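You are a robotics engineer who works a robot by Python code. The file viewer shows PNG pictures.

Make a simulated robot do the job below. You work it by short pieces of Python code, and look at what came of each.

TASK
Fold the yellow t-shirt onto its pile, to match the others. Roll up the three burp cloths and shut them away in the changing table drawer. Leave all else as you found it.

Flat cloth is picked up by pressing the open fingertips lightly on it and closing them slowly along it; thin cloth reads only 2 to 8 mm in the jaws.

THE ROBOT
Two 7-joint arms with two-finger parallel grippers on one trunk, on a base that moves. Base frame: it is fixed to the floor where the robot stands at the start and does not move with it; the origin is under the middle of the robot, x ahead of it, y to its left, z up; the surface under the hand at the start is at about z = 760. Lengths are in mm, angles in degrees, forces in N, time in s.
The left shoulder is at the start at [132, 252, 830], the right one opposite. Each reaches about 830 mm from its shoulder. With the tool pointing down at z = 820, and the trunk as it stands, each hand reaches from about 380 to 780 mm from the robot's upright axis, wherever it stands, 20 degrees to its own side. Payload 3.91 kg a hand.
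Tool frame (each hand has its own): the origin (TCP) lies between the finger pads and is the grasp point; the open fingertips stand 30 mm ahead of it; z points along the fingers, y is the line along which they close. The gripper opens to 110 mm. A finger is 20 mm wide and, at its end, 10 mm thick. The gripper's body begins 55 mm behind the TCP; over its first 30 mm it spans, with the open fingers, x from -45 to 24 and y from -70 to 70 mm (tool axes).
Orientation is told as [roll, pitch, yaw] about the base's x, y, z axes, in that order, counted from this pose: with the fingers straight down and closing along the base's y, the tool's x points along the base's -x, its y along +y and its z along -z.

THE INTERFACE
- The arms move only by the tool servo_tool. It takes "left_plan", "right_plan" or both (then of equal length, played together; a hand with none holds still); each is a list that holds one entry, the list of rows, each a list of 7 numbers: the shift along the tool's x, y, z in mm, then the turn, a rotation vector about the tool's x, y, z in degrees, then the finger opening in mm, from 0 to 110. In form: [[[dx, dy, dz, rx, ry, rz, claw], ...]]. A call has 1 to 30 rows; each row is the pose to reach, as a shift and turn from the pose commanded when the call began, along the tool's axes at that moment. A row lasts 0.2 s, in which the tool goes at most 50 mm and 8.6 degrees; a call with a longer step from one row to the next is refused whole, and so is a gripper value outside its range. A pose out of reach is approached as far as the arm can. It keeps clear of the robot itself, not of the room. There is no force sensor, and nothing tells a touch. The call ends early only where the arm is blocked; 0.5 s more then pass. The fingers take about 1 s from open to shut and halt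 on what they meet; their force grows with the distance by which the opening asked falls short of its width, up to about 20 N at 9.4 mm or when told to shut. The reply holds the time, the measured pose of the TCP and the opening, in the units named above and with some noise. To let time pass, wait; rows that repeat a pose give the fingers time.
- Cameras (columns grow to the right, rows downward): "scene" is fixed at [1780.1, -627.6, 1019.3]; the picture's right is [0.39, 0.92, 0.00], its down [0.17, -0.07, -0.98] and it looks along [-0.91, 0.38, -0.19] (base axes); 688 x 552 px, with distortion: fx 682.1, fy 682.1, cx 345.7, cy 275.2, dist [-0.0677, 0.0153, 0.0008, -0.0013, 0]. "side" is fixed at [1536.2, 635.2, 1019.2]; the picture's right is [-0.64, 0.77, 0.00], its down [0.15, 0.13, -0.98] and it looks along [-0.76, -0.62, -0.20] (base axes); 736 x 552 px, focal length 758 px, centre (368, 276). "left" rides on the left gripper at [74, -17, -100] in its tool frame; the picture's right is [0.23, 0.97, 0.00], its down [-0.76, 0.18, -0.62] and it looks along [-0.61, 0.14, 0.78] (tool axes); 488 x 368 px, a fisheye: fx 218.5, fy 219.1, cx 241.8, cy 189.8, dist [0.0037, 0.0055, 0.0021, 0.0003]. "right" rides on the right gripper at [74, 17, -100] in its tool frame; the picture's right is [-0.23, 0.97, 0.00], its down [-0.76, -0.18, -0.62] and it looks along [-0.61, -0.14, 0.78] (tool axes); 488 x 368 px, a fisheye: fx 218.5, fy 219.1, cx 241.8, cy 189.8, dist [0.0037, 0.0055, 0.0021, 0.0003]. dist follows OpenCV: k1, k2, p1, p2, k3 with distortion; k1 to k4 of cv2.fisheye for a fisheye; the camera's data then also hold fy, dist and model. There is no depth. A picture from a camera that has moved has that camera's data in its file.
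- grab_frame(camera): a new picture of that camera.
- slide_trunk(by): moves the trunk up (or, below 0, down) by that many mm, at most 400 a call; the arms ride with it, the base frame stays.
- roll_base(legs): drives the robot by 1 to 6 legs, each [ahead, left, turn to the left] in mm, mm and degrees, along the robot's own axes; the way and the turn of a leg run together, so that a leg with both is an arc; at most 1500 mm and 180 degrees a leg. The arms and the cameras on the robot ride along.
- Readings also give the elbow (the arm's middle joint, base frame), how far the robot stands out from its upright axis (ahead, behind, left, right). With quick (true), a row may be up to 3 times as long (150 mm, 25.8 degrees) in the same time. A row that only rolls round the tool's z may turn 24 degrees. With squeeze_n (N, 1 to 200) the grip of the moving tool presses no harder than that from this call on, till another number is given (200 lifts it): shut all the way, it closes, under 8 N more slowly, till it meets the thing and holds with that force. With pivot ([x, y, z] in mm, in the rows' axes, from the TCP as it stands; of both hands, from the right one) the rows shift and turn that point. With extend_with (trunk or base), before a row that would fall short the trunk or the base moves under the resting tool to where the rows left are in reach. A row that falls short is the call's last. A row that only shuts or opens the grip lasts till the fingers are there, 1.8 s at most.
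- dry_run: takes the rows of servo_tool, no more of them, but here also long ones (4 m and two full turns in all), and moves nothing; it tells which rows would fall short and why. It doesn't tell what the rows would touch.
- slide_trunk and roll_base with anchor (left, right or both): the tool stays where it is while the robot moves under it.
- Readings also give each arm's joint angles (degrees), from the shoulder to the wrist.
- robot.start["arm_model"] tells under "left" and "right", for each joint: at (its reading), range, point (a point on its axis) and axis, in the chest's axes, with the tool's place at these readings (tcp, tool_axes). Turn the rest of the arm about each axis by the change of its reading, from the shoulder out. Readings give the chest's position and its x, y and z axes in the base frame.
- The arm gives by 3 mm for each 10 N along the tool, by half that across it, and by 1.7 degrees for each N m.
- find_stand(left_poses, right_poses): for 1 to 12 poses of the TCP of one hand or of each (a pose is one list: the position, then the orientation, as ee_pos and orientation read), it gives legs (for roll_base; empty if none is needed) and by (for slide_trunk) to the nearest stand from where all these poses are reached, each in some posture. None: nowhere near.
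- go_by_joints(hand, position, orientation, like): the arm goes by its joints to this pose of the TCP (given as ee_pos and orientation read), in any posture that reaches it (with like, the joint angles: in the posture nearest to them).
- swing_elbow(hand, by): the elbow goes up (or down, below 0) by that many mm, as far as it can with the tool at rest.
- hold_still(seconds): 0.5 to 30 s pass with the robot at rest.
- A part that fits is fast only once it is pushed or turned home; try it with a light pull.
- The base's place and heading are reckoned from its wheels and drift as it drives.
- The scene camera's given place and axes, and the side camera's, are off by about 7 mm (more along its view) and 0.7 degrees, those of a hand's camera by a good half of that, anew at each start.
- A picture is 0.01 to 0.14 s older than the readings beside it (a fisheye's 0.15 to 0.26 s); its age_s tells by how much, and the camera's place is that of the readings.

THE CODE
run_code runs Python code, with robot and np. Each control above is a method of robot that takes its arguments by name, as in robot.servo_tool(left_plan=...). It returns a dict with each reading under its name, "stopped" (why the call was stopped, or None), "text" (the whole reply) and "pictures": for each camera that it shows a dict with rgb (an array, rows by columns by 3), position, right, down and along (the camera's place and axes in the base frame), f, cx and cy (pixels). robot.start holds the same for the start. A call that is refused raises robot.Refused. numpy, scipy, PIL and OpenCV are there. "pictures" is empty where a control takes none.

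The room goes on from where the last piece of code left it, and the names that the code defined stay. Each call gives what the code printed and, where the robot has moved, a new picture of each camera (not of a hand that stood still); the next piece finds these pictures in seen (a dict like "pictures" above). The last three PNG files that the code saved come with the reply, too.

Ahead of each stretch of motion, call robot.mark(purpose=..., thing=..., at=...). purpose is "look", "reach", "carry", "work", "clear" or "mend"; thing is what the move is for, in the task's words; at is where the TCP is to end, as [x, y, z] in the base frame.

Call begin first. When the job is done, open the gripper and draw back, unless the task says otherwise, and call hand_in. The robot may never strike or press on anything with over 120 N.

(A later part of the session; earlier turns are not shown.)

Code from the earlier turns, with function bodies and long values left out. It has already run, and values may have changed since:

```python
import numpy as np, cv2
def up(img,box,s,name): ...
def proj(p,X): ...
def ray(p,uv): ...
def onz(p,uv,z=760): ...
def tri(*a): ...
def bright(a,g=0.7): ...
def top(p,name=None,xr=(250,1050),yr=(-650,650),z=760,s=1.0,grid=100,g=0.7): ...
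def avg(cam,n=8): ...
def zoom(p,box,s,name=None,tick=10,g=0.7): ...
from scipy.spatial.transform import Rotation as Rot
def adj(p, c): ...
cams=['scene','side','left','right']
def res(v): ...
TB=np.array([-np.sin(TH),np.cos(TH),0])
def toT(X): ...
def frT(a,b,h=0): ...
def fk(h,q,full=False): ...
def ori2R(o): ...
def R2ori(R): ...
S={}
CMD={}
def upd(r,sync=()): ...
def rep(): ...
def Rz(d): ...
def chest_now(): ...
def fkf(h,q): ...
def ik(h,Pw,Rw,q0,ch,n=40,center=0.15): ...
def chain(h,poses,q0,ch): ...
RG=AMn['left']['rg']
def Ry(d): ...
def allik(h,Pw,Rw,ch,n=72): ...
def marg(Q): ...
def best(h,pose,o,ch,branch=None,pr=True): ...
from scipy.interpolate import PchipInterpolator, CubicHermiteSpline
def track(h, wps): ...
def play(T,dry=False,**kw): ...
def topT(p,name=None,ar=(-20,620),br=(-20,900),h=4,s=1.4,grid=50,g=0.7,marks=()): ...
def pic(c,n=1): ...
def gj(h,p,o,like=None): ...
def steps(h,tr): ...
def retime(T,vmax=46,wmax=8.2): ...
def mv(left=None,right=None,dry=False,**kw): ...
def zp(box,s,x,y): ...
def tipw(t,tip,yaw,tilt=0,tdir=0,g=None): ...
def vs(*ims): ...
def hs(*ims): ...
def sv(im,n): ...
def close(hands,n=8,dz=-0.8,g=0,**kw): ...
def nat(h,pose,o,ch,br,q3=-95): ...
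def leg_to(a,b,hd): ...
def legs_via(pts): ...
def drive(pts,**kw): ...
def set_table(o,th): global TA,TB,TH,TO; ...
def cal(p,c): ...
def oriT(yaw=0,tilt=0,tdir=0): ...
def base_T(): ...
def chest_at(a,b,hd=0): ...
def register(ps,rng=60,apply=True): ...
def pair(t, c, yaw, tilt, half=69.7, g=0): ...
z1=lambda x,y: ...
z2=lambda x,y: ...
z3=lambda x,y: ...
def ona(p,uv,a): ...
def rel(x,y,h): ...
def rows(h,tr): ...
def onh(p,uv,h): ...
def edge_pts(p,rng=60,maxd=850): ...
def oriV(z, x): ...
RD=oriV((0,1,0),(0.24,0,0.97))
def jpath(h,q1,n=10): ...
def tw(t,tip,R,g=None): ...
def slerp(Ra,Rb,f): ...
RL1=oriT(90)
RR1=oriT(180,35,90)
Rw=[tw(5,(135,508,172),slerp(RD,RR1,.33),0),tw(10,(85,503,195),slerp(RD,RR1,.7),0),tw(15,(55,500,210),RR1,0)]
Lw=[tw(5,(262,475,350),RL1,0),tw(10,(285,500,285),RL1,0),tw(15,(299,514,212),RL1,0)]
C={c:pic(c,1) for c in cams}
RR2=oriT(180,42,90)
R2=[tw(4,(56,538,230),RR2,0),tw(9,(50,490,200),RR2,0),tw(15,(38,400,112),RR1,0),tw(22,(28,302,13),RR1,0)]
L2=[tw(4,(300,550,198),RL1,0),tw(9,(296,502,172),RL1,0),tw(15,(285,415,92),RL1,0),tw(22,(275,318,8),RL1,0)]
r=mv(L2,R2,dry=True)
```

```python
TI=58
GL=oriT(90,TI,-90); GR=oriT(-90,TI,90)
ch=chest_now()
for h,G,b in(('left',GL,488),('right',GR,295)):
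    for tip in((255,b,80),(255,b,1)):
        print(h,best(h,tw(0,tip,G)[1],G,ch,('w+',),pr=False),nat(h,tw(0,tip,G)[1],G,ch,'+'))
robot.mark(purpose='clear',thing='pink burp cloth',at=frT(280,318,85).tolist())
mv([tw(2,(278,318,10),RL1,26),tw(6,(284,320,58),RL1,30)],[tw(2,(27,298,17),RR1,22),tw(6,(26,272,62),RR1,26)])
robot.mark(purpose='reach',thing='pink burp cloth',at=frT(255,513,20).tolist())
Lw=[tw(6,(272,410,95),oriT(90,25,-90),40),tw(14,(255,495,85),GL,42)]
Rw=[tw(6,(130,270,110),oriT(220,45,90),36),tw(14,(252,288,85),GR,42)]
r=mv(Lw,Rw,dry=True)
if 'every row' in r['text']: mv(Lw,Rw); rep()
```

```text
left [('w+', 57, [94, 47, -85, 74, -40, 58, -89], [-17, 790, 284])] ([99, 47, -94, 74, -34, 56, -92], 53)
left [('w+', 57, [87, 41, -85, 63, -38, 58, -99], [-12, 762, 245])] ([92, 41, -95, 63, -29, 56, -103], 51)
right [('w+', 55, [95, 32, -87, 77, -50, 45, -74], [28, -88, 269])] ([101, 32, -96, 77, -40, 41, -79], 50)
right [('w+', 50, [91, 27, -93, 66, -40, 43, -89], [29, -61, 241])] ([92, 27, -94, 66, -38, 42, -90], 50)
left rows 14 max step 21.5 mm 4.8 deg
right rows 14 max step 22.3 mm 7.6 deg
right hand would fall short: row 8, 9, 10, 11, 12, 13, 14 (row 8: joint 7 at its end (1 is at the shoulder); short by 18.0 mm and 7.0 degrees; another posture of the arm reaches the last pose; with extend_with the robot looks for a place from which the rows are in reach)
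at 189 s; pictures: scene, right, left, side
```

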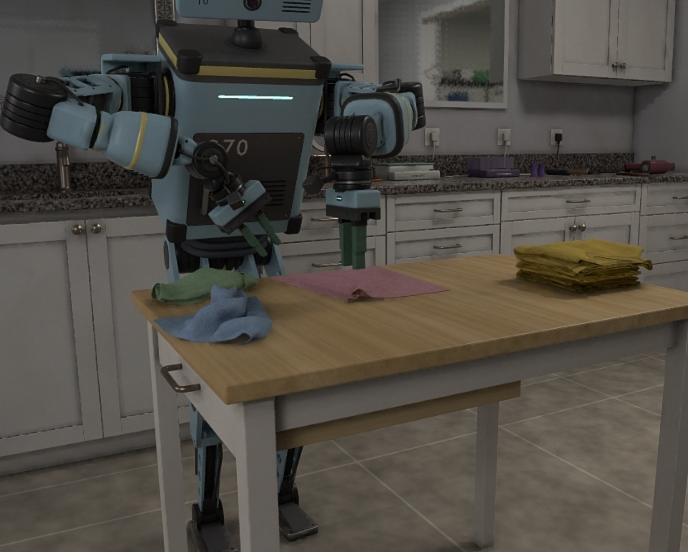

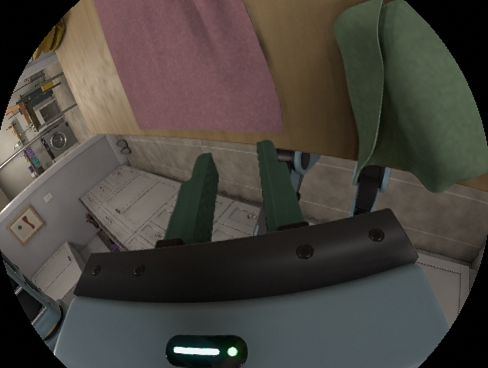

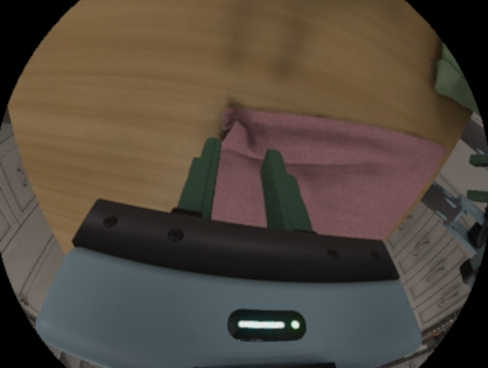

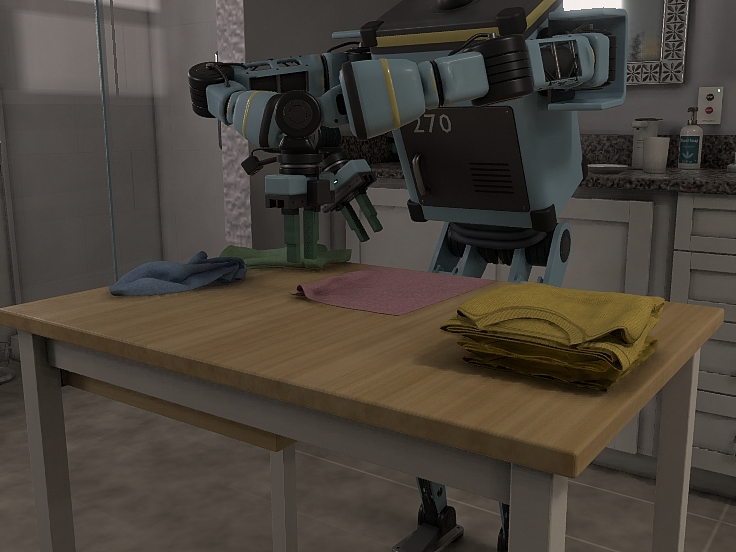

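```python
C0={c:pic(c,1) for c in('left','right')}
mv(left=Lw)
q1=nat('right',tw(0,(252,288,85),GR)[1],GR,chest_now(),'+')[0]; print(S['right_joint angles'],q1); jpath('right',q1,5)
r=gj('right',tw(0,(252,288,85),GR)[1],GR,q1); rep()
C={c:pic(c,2) for c in cams}
kw=dict(ar=(-20,340),br=(200,600),h=2,s=1.9)
sv(vs(hs(topT(C['left'],**kw),topT(C['right'],**kw)),hs(topT(C['side'],**kw),topT(C0['left'],**kw))),'a.png')
```

```text
[110.3, 43.8, -111.8, 131.7, 66.7, -38.9, -87.3] [100, 34, -94, 79, -42, 42, -77]
  tip [ 26. 273.  61.] wrist [ 26. 146. 241.]
  tip [136. 315.  99.] wrist [ 77. 148. 230.]
  tip [201. 336. 143.] wrist [127. 145. 222.]
  tip [230. 341. 162.] wrist [173. 135. 215.]
  tip [241. 327. 141.] wrist [216. 119. 209.]
  tip [254. 284.  85.] wrist [253.  97. 201.]
left T [256.3 521.7 100.9] cmd [255.  520.4 100.9] ori [-0.2, 58.0, 91.6] open 41.6 q [87, 46, -72, 74, -49, 63, -84] elb [-27. 790. 263.]
right T [252.1 263.2 101.5] cmd [252.1 263.2 101.5] ori [0.1, 58.3, -88.4] open 26.2 q [98, 34, -92, 79, -45, 43, -76] elb [ 32. -96. 284.]
t 196.3 stopped None base [167.2, -277.3, 1.6] chest [213.8, -275.4, 1145.4] trunk [-401.0, 114.0] out [625.0, 291.0, 546.0, 480.0]
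at 196 s; pictures: scene, right, left, side, a.png
```

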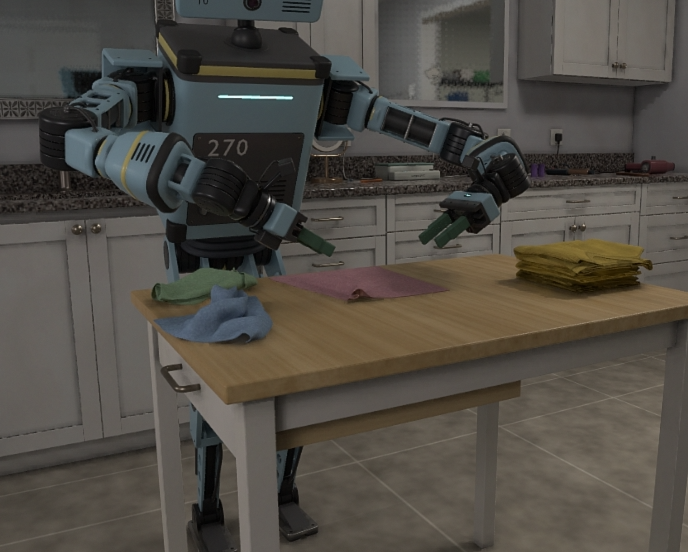

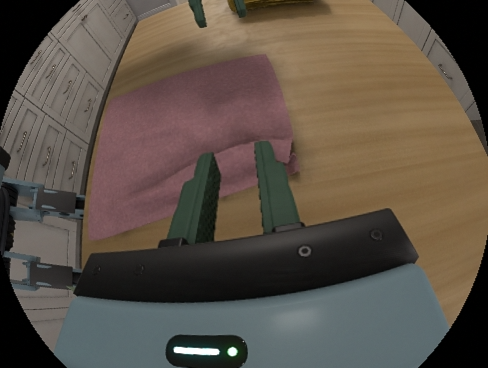

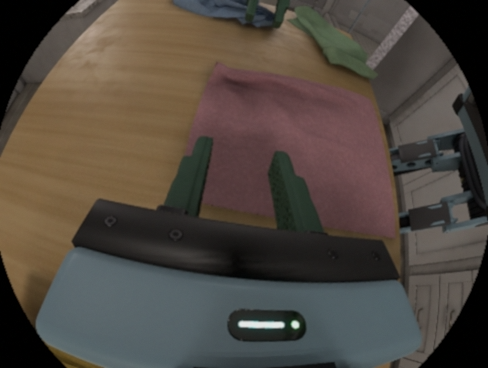

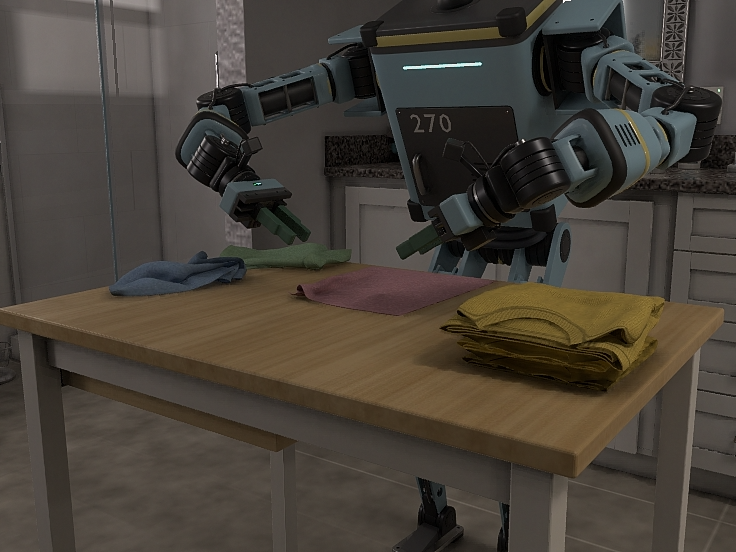

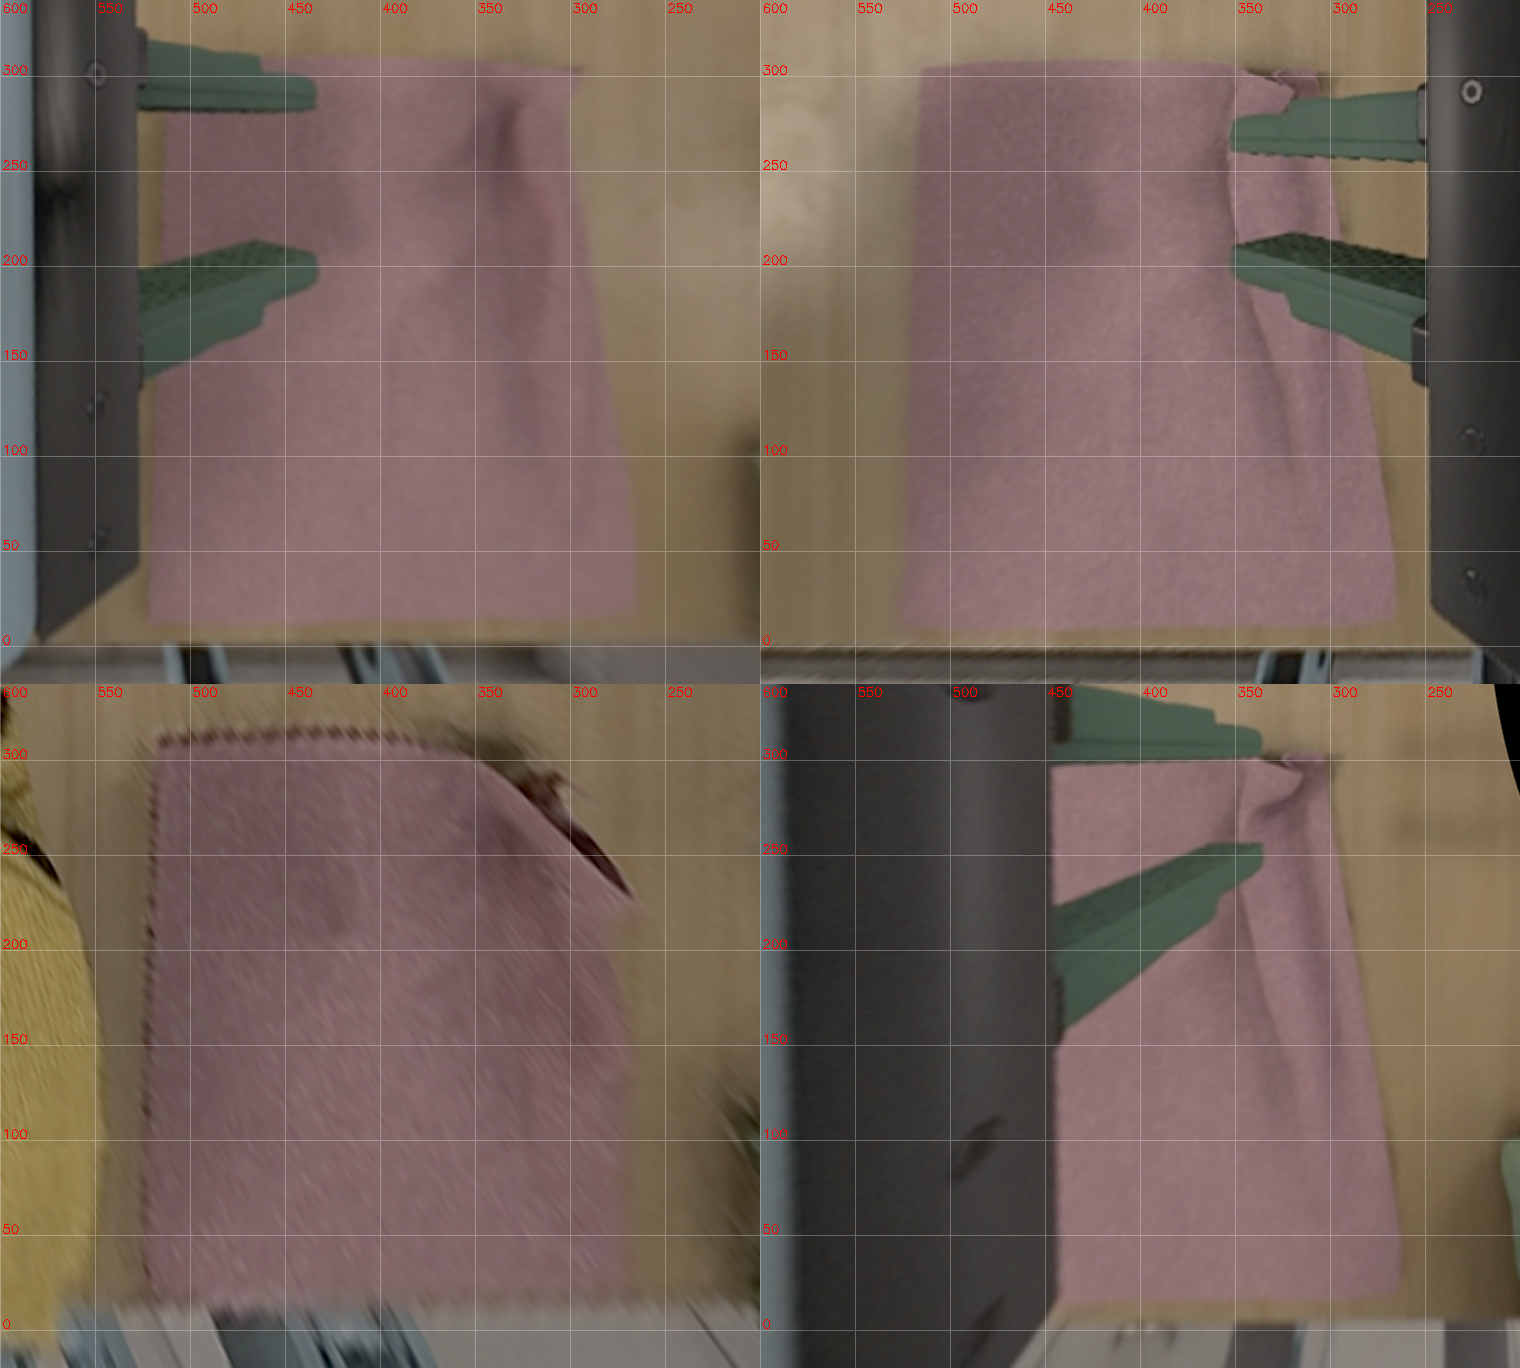

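```python
def RB(phi): return Rot.from_rotvec(TB*np.radians(phi)).as_matrix()
def windpose(h,a,b,hh,phi,half,ti=TI):
    # a,b,hh: middle of the winding axis; the fingertips' lower corners sit 'half' to each side, 10 mm under the axis
    G=oriT(90,ti,-90) if h=='left' else oriT(-90,ti,90); sg=1 if h=='left' else -1
    corner=frT(a,b+sg*half,hh)+RB(phi)@np.array([0,0,-10.]); R=RB(phi)@G
    return tuple(toT(corner+10*R[:,0]-30*R[:,2])),R
def wind(keys,half,g=0,ti=TI):
    # keys: (row, a, b, h, phi); returns dense tracks for both hands
    K_=np.array(keys,float); tt=np.arange(int(K_[0,0])+1,int(K_[-1,0])+1); V=PchipInterpolator(K_[:,0],K_[:,1:])(tt); T={}
    hf=np.interp(tt,K_[:,0],np.broadcast_to(half,len(K_))); tl=np.interp(tt,K_[:,0],np.broadcast_to(ti,len(K_)))
    for h in('left','right'):
        T[h]=[]
        for v_,hh_,t_ in zip(V,hf,tl):
            p,R=windpose(h,*v_,hh_,t_); T[h].append((frT(*p),R,g))
    return T
ch=chest_now()
for a,b,hh,phi in [(268,390,10,0),(220,400,200,60),(180,420,250,120),(180,430,250,180),(200,440,250,240),(220,440,220,280),(220,440,160,300),(120,440,25,300),(120,440,25,320),(120,440,25,340),(120,440,25,360),(200,440,25,320)]:
    for h in('left','right'):
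        p,R=windpose(h,a,b,hh,phi,112); Q,E=allik(h,frT(*p),R,ch,180)
        sel=(Q[:,5]>0)&(Q[:,1]<90)&(np.minimum(Q-RG[:,0],RG[:,1]-Q)[:,:6].min(1)>3) if len(Q) else []
        if not np.any(sel): print(h[0],phi,'none'); continue
        Q=Q[sel]; Q=Q[np.argsort(Q[:,2])]; print(h[0],(a,b,hh,phi),[(int(q[2]),int(q[6])) for q in Q[np.linspace(0,len(Q)-1,6).astype(int)]],'q6',int(Q[len(Q)//2,5]))
```

```text
l (268, 390, 10, 0) [(-143, -128), (-93, -103), (-42, -88), (-2, -88), (101, -138), (143, -148)] q6 86
r (268, 390, 10, 0) [(-142, -126), (-107, -99), (-70, -80), (-33, -76), (-3, -81), (28, -96)] q6 64
l (220, 400, 200, 60) [(-141, -61), (-121, -52), (-100, -43), (-77, -35), (-55, -28), (-35, -22)] q6 98
r (220, 400, 200, 60) [(-142, -59), (-118, -47), (-90, -33), (-62, -21), (-36, -14), (-13, -10)] q6 82
l (180, 420, 250, 120) [(-142, -11), (-118, -1), (-92, 9), (-65, 20), (-41, 31), (-19, 42)] q6 103
r (180, 420, 250, 120) [(-143, -18), (-113, -4), (-80, 12), (-49, 29), (-22, 42), (3, 50)] q6 80
l (180, 430, 250, 180) [(-142, 34), (-96, 49), (-44, 71), (-13, 91), (11, 110), (35, 122)] q6 77
r (180, 430, 250, 180) [(-143, 14), (-111, 25), (-74, 47), (-40, 76), (-14, 97), (8, 106)] q6 50
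l (200, 440, 250, 240) [(-142, 82), (-54, 109), (-10, 150), (10, 175), (28, -175), (51, -176)] q6 48
r (200, 440, 250, 240) [(-142, 45), (-112, 38), (-74, 38), (-40, -177), (-19, -174), (0, 178)] q6 3
l (220, 440, 220, 280) [(-141, 130), (-54, 179), (-12, -143), (7, -132), (22, -131), (41, -138)] q6 51
r (220, 440, 220, 280) [(-143, 76), (-116, 52), (-63, -53), (-36, -93), (-17, -113), (-2, -130)] q6 25
l (220, 440, 160, 300) [(-142, 156), (-63, -151), (-15, -123), (5, -117), (22, -119), (142, 136)] q6 58
r (220, 440, 160, 300) [(-143, 95), (-116, 61), (-66, -55), (-38, -81), (-18, -98), (0, -116)] q6 33
l (120, 440, 25, 300) [(-140, 121), (-59, 165), (-14, -153), (6, -140), (23, -140), (45, -147)] q6 50
r (120, 440, 25, 300) [(-142, 74), (-115, 54), (-67, -45), (-37, -103), (-18, -122), (0, -139)] q6 20
l (120, 440, 25, 320) [(-143, 158), (-67, -151), (-16, -121), (4, -115), (22, -117), (142, 136)] q6 58
r (120, 440, 25, 320) [(-143, 95), (-117, 59), (-66, -52), (-38, -79), (-19, -96), (-1, -114)] q6 34
l (120, 440, 25, 340) [(-142, -157), (-73, -117), (-20, -98), (1, -94), (19, -97), (143, 157)] q6 69
r (120, 440, 25, 340) [(-143, 128), (-108, -6), (-71, -49), (-40, -63), (-18, -77), (0, -94)] q6 42
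l (120, 440, 25, 360) [(-143, -128), (-88, -99), (-34, -83), (-7, -77), (12, -78), (143, -179)] q6 75
r (120, 440, 25, 360) [(-143, -169), (-114, -76), (-75, -48), (-43, -51), (-19, -60), (1, -76)] q6 49
l (200, 440, 25, 320) [(-141, 166), (-79, -147), (-25, -121), (3, -116), (27, -122), (142, 150)] q6 65
r (200, 440, 25, 320) [(-143, 118), (-114, 95), (-74, -70), (-42, -85), (-17, -99), (4, -116)] q6 30
at 196 s; pictures: none, as the robot has not moved
```

```python
def dryw(keys,half=112,ti=TI):
    T=wind(keys,half,0,ti); n=len(T['left']); idx=np.unique(np.linspace(0,n-1,30).round().astype(int))
    r=robot.dry_run(**{h+'_plan':[rows(h,[T[h][i] for i in idx])] for h in T}); print(r['text'][:600]); return T
for name,keys,ti in [
 ('A',[(0,268,390,10,0),(10,230,380,180,50),(25,170,345,250,160),(37,120,325,250,260),(50,190,400,200,350),(60,130,440,28,360)],58),
 ('B',[(0,268,390,10,0),(10,230,380,180,50),(25,170,345,250,160),(37,120,314,250,260),(50,190,400,200,350),(60,130,440,28,360)],[58,58,54,45,58,58]),
 ('C',[(0,268,390,10,0),(10,230,380,180,50),(25,170,345,250,160),(37,120,325,250,260),(50,190,400,200,380),(60,130,440,28,400)],58),
 ('D',[(0,268,390,10,0),(10,230,400,180,50),(25,200,420,250,160),(37,200,440,250,260),(50,220,440,170,310),(60,130,440,28,320)],58)]:
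    print(name); dryw(keys,112,ti)
```

```text
A
left hand would fall short: row 30 (row 30: joint 5, 6 at its end (1 is at the shoulder); short by 20.0 mm and 146.0 degrees; another posture of the arm reaches the last pose; with extend_with the robot looks for a place from which the rows are in reach)
B
left hand would fall short: row 30 (row 30: joint 5, 6 at its end (1 is at the shoulder); short by 20.0 mm and 146.0 degrees; another posture of the arm reaches the last pose; with extend_with the robot looks for a place from which the rows are in reach)
C
every row is in reach
D
left hand would fall short: row 25, 26, 27 (row 25: joint 3, 7 at its end (1 is at the shoulder); short by 7.0 mm and 2.0 degrees; another posture of the arm reaches the last pose; with extend_with the robot looks for a place from which the rows are in reach)
at 196 s; pictures: scene, side
```

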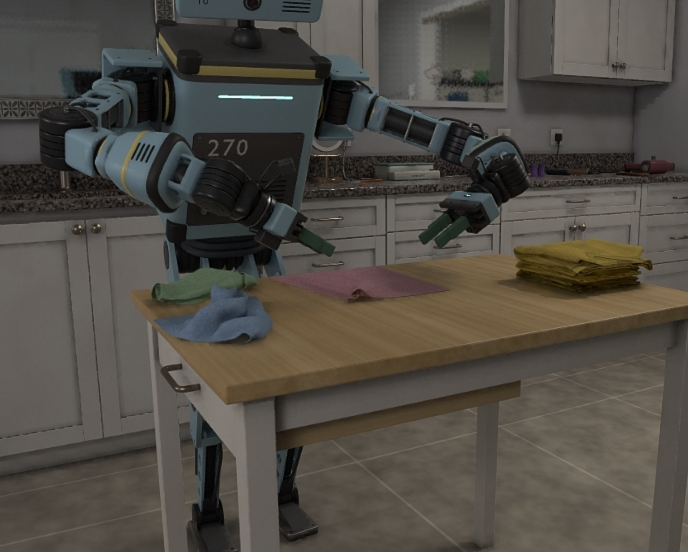

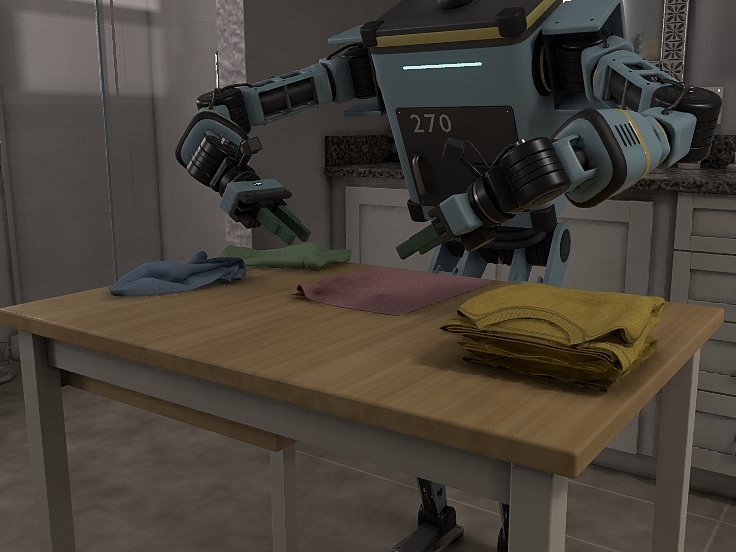

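```python
def cw(t,corner,R,g=None): return (t,tuple(toT(frT(*corner)+10*R[:,0]-30*R[:,2])),R,g)
def corner(h):
    R=ori2R(S[h+'_orientation']); return toT(np.array(S[h+'_ee_pos'])+30*R[:,2]-10*R[:,0])
robot.mark(purpose='reach',thing='pink burp cloth',at=frT(*cw(0,(270,497,0),GL)[1]).tolist())
mv([cw(5,(270,497,24),GL,42),cw(9,(270,497,-1),GL,42)],[cw(5,(267,311,24),GR,42),cw(9,(267,311,-1),GR,42)]); rep(); print(corner('left'),corner('right'))
```

```text
left T [271.3 516.4  26.3] cmd [270.  517.1  23.4] ori [-0.4, 58.2, 91.4] open 41.7 q [82, 38, -71, 58, -49, 65, -95] elb [-11. 751. 231.]
right T [268.2 289.   26.1] cmd [267.  290.9  23.4] ori [-0.2, 58.0, -88.6] open 42.0 q [90, 23, -88, 62, -44, 45, -86] elb [ 35. -43. 239.]
t 198.5 stopped None base [167.1, -277.3, 1.6] chest [211.2, -274.7, 1147.2] trunk [-401.0, 114.0] out [640.0, 291.0, 504.0, 424.0]
[271.4 496.2   2. ] [268.2 309.2   1.7]
at 198 s; pictures: scene, right, left, side
```

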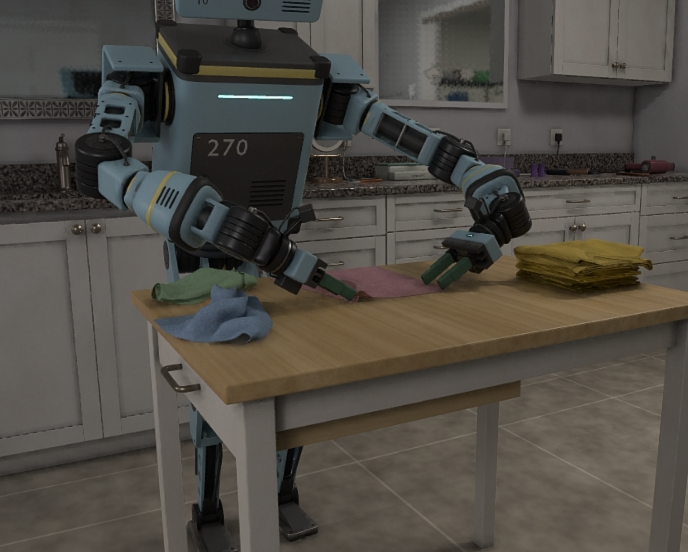

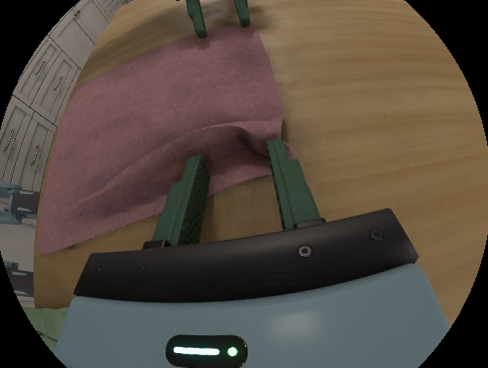

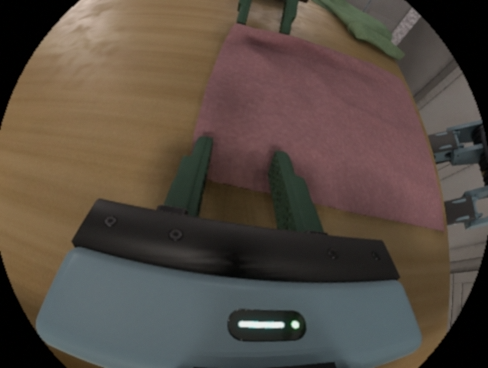

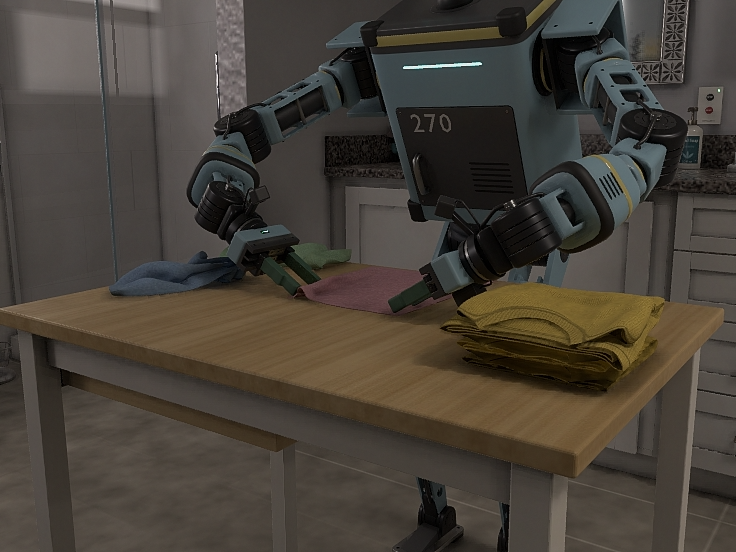

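```python
robot.mark(purpose='work',thing='pink burp cloth',at=frT(*cw(0,(267,279,0),GR)[1]).tolist())
mv(right=[cw(6,(266,279,-0.5),GR,42)]); rep(); print(corner('left'),corner('right'))
```

```text
left T [271.4 516.4  26.2] cmd [270.  517.1  23.4] ori [-0.3, 58.3, 91.4] open 41.7 q [82, 38, -71, 58, -49, 65, -95] elb [-12. 748. 225.]
right T [264.6 259.5  26.6] cmd [266.  258.9  23.9] ori [-0.3, 58.3, -88.5] open 42.0 q [89, 27, -87, 64, -44, 47, -87] elb [ 26. -61. 236.]
t 200.1 stopped None base [167.2, -277.3, 1.6] chest [211.5, -274.4, 1147.0] trunk [-401.0, 114.0] out [640.0, 291.0, 505.0, 446.0]
[271.5 496.2   1.9] [264.5 279.8   2.3]
at 200 s; pictures: scene, right, side
```

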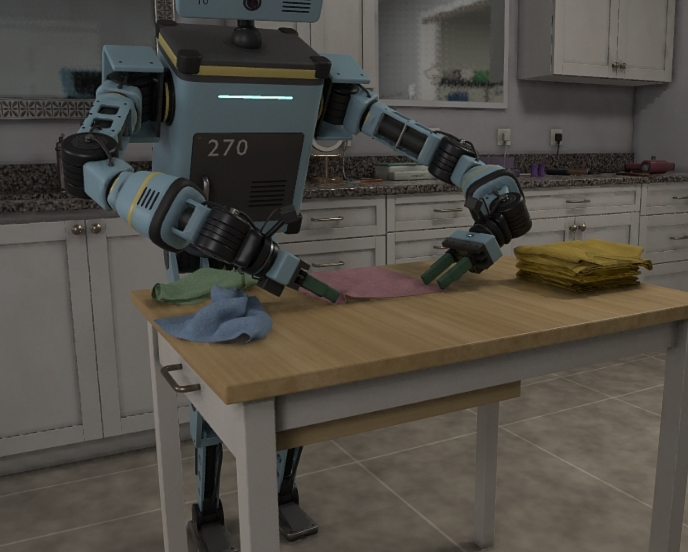

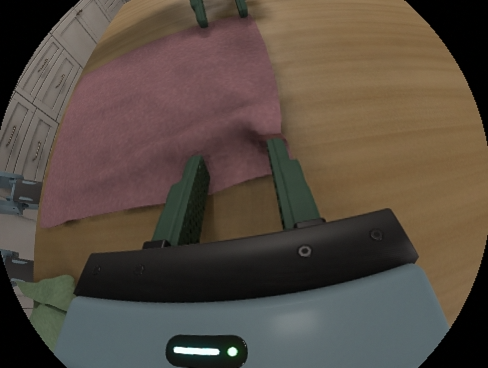

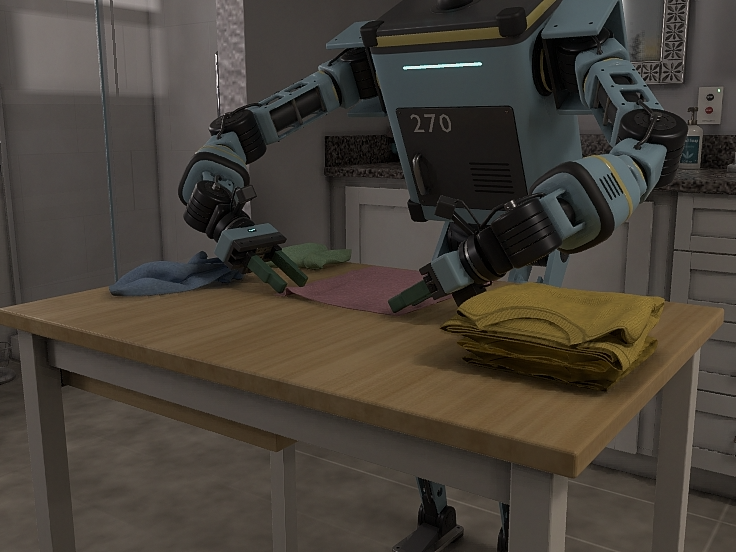

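```python
robot.mark(purpose='reach',thing='pink burp cloth',at=CMD['left'][0].tolist())
close(('left','right'),n=4,dz=-0.4); rep()
sv(hs(zoom(pic('left',1),(160,70,320,240),4,g=.6,tick=0),zoom(pic('right',1),(160,70,320,240),4,g=.6,tick=0)),'a.png')
```

```text
left T [271.5 515.9  26.2] cmd [270.  517.1  23. ] ori [-0.5, 58.4, 91.0] open 3.8 q [82, 37, -71, 58, -49, 66, -96] elb [-11. 747. 223.]
right T [265.6 257.5  26.5] cmd [266.  258.9  23.5] ori [-0.5, 58.0, -88.6] open 3.3 q [90, 27, -88, 64, -44, 47, -87] elb [ 27. -59. 239.]
t 206.8 stopped None base [167.2, -277.3, 1.6] chest [211.2, -274.6, 1147.0] trunk [-401.0, 114.0] out [640.0, 291.0, 502.0, 446.0]
at 207 s; pictures: scene, right, left, side, a.png
```

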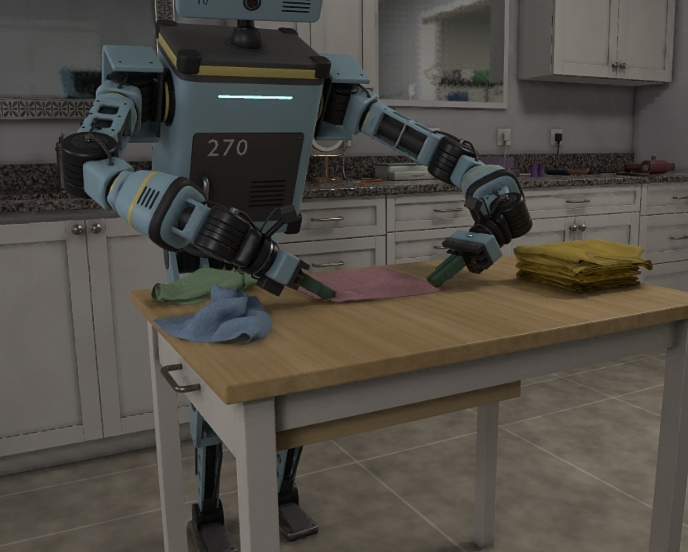

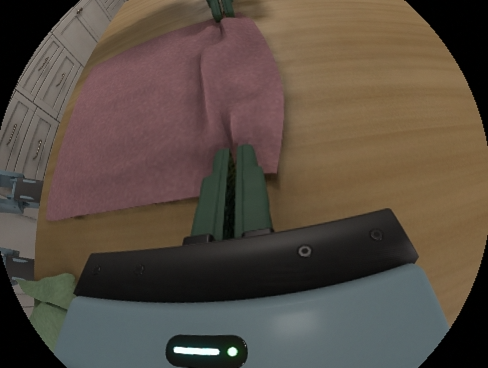

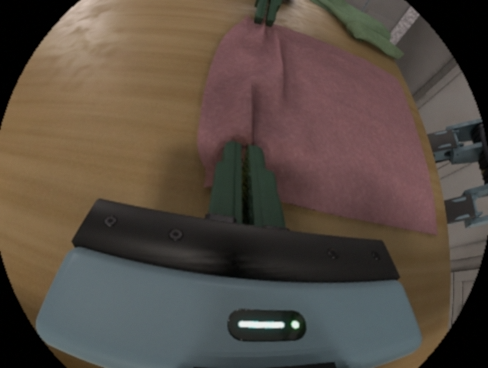

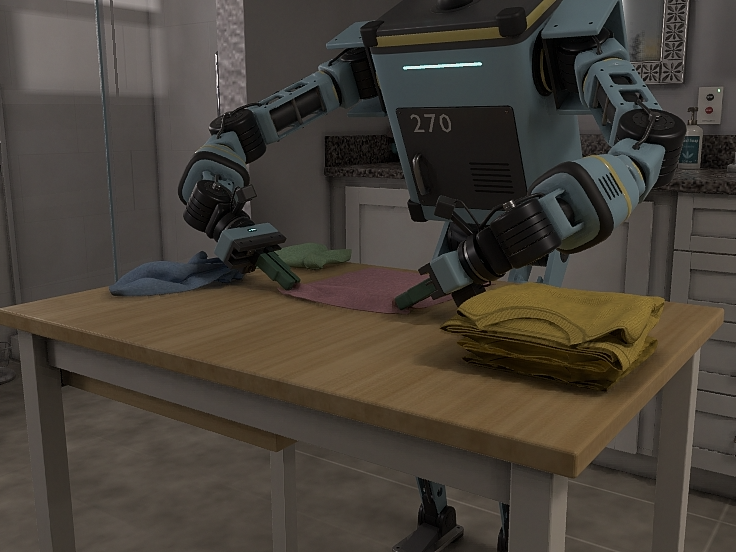

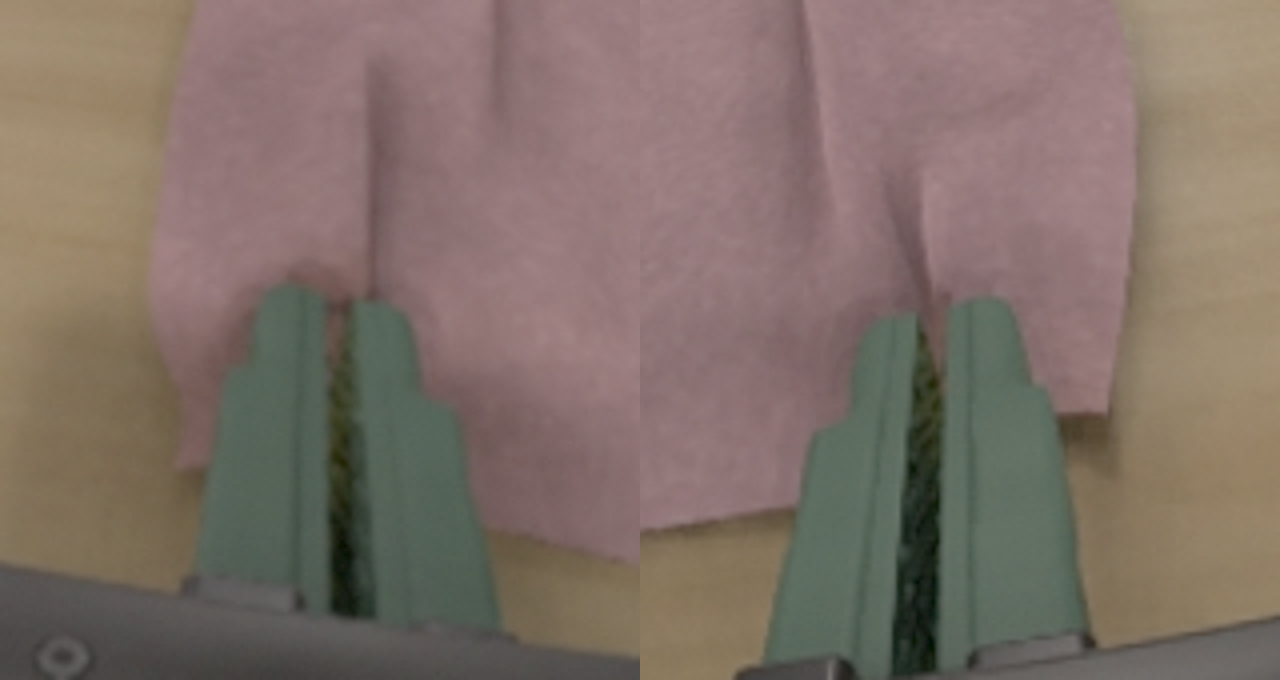

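```python
HF=109.5
T=wind([(0,268,388,11,0),(3,262,388,45,8),(10,228,378,175,58),(20,175,348,250,136),(28,140,330,252,198)],HF)
robot.mark(purpose='work',thing='pink burp cloth',at=T['left'][-1][0].tolist())
play(retime(T)); rep()
```

```text
left T [137.5 460.2 237.6] cmd [135.6 459.6 238.3] ori [-148.2, -54.0, 64.9] open 3.0 q [81, 58, -88, 107, 36, 56, 50] elb [-84. 836. 265.]
right T [136.2 200.6 238.4] cmd [135.6 200.4 238.3] ori [148.0, -54.2, -61.4] open 2.6 q [90, 54, -99, 108, 44, 56, 42] elb [ -55. -188.  278.]
t 213.2 stopped None base [167.2, -277.3, 1.6] chest [213.6, -275.5, 1148.7] trunk [-401.0, 114.0] out [500.0, 290.0, 587.0, 575.0]
at 213 s; pictures: scene, right, left, side
```

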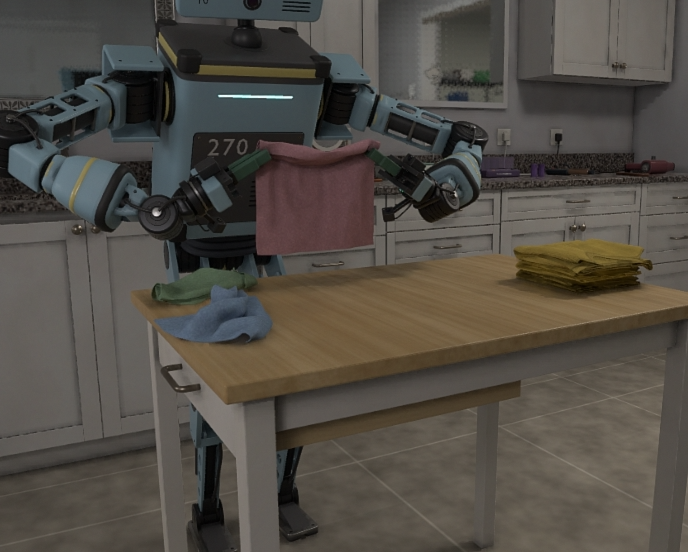

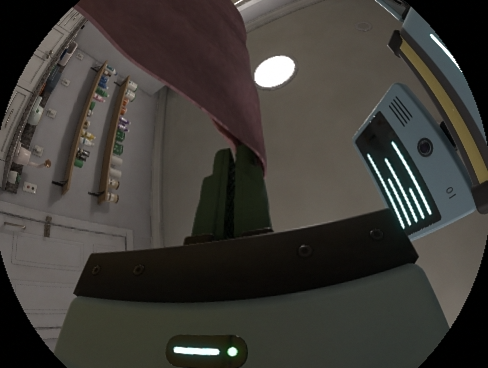

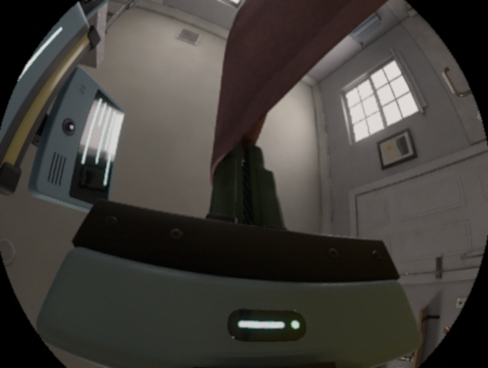

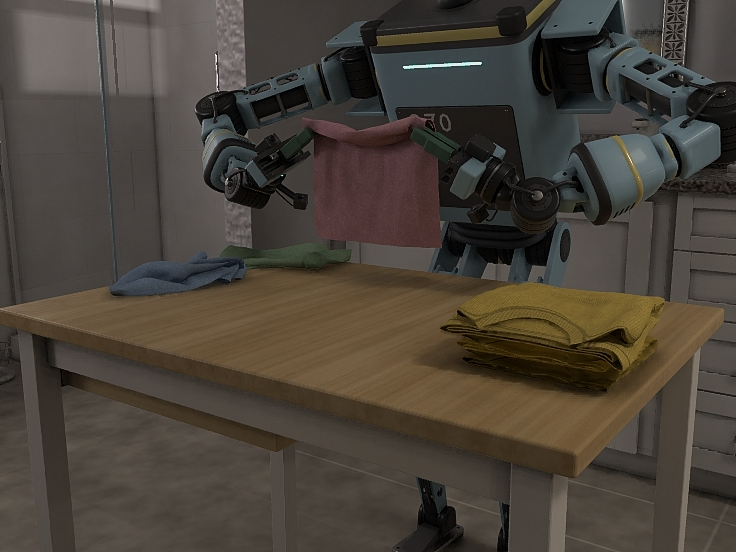

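```python
C={c:pic(c,2) for c in('scene','side')}
sv(vs(zoom(C['scene'],(225,125,405,215),7,g=.6),zoom(C['side'],(275,100,465,195),7,g=.6)),'a.png')
```

```text
at 214 s; pictures: a.png
```

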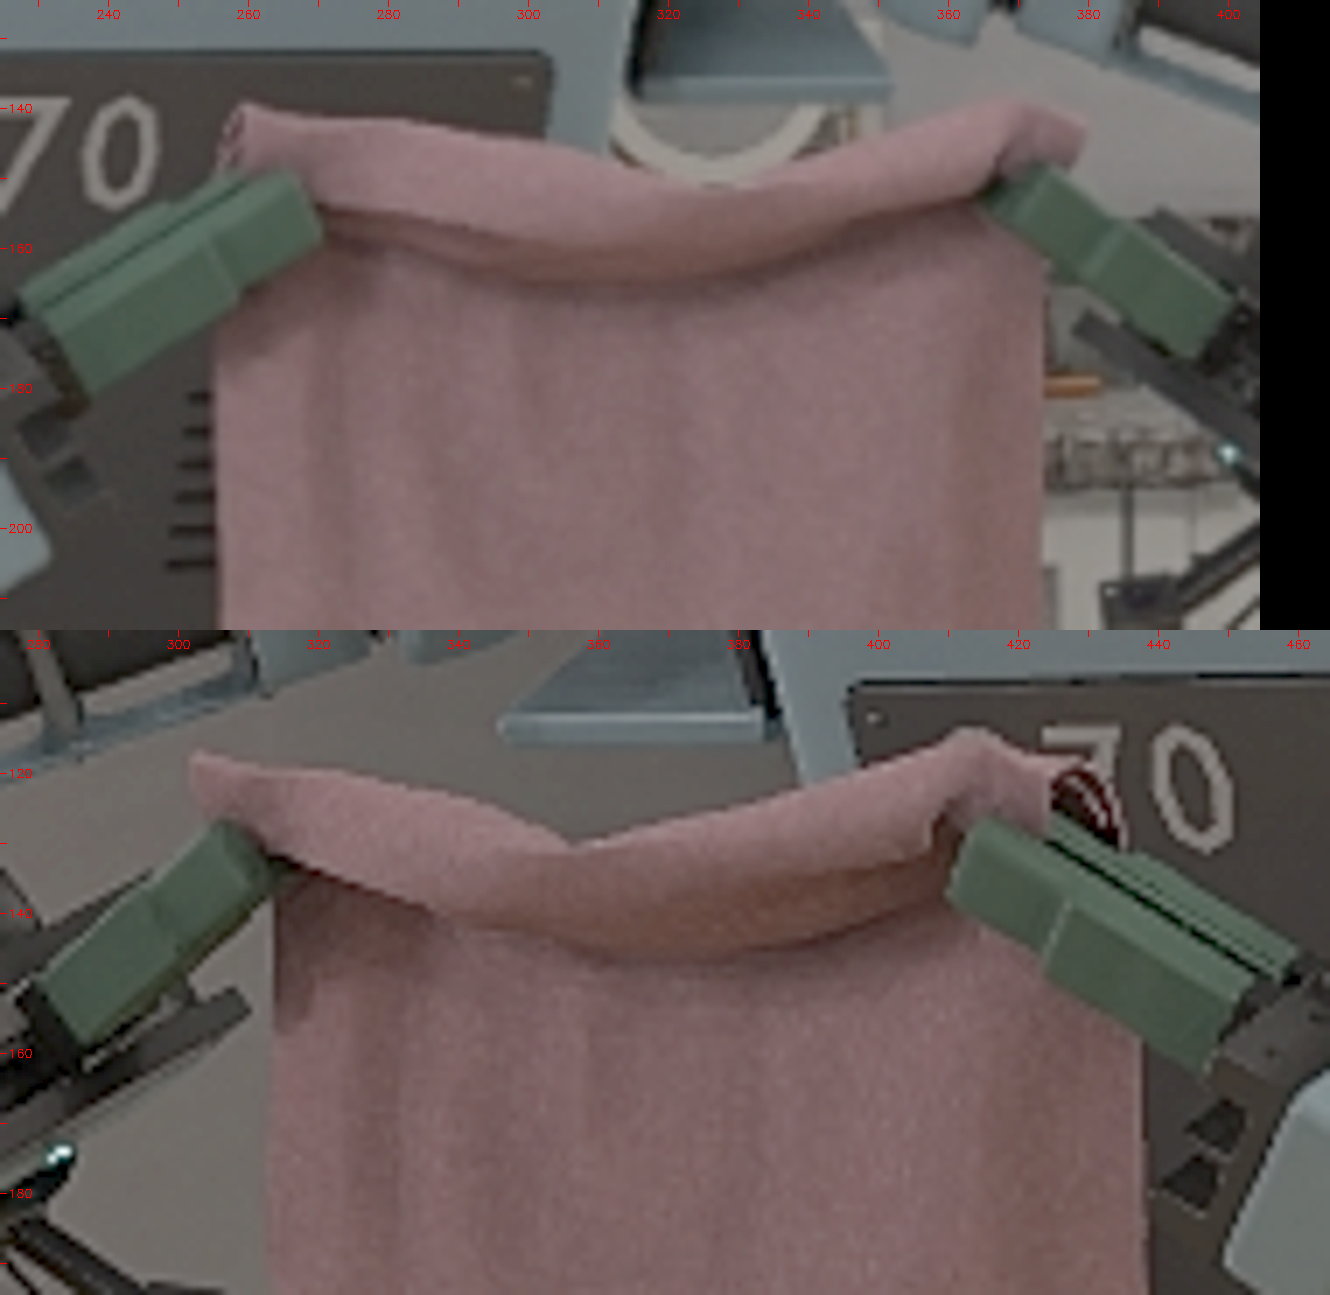

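```python
def lowest(p,R,h):
    sy=-1 if h=='left' else 1
    pts=[(x,y,z) for x in(-24,24) for y in(-64,64) for z in(-55,-100)]+[(-45,y,z) for y in(-16,16) for z in(-55,-88)]+[(x,y,30) for x in(-10,10) for y in(-12,12)]+[(74+dx,17*sy+dy,-100+dz) for dx in(-16,16) for dy in(-16,16) for dz in(-16,16)]
    X=np.array([toT(p+R@np.array(q)) for q in pts]); i=X[:,2].argmin(); return X[i].round(),pts[i]
for phi in(360,380,400):
    p,R=windpose('right',130,440,22,phi,113.5); print(phi,lowest(frT(*p),R,'right'))
T=wind([(0,140,330,252,198),(3,130,327,252,216),(10,125,328,246,268),(19,175,385,215,338),(26,225,440,170,388)],[109.5,113,113.5,113.5,113.5])
T=retime(T); r=play(dict(T),dry=True)
if 'every row' in r['text']:
    robot.mark(purpose='work',thing='pink burp cloth',at=T['left'][-1][0].tolist())
    play(T); rep()
    C={c:pic(c,2) for c in('scene','side')}
    sv(vs(zoom(C['scene'],(310,150,520,290),6,g=.6),zoom(C['side'],(280,140,510,290),5,g=.6)),'a.png')
```

```text
360 (array([118., 326.,  12.]), (-10, -12, 30))
380 (array([138., 326.,   8.]), (-10, 12, 30))
400 (array([194., 247.,  -1.]), (-24, 64, -55))
left rows 26 max step 15.1 mm 7.9 deg
right rows 26 max step 15.1 mm 7.9 deg
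every row is in reach
left T [232.1 571.2 182.3] cmd [231.8 573.6 182.7] ori [45.1, 48.2, 128.5] open 3.0 q [107, 50, -93, 68, 151, -83, 113] elb [-12. 802. 336.]
right T [232.8 306.5 181. ] cmd [231.8 306.4 182.7] ori [-45.1, 48.2, -125.2] open 2.6 q [115, 26, -106, 75, 160, -54, 121] elb [ 63. -59. 357.]
t 219.9 stopped None base [167.2, -277.3, 1.6] chest [213.5, -273.7, 1145.8] trunk [-401.0, 114.0] out [643.0, 291.0, 551.0, 448.0]
at 220 s; pictures: scene, right, left, side, a.png
```

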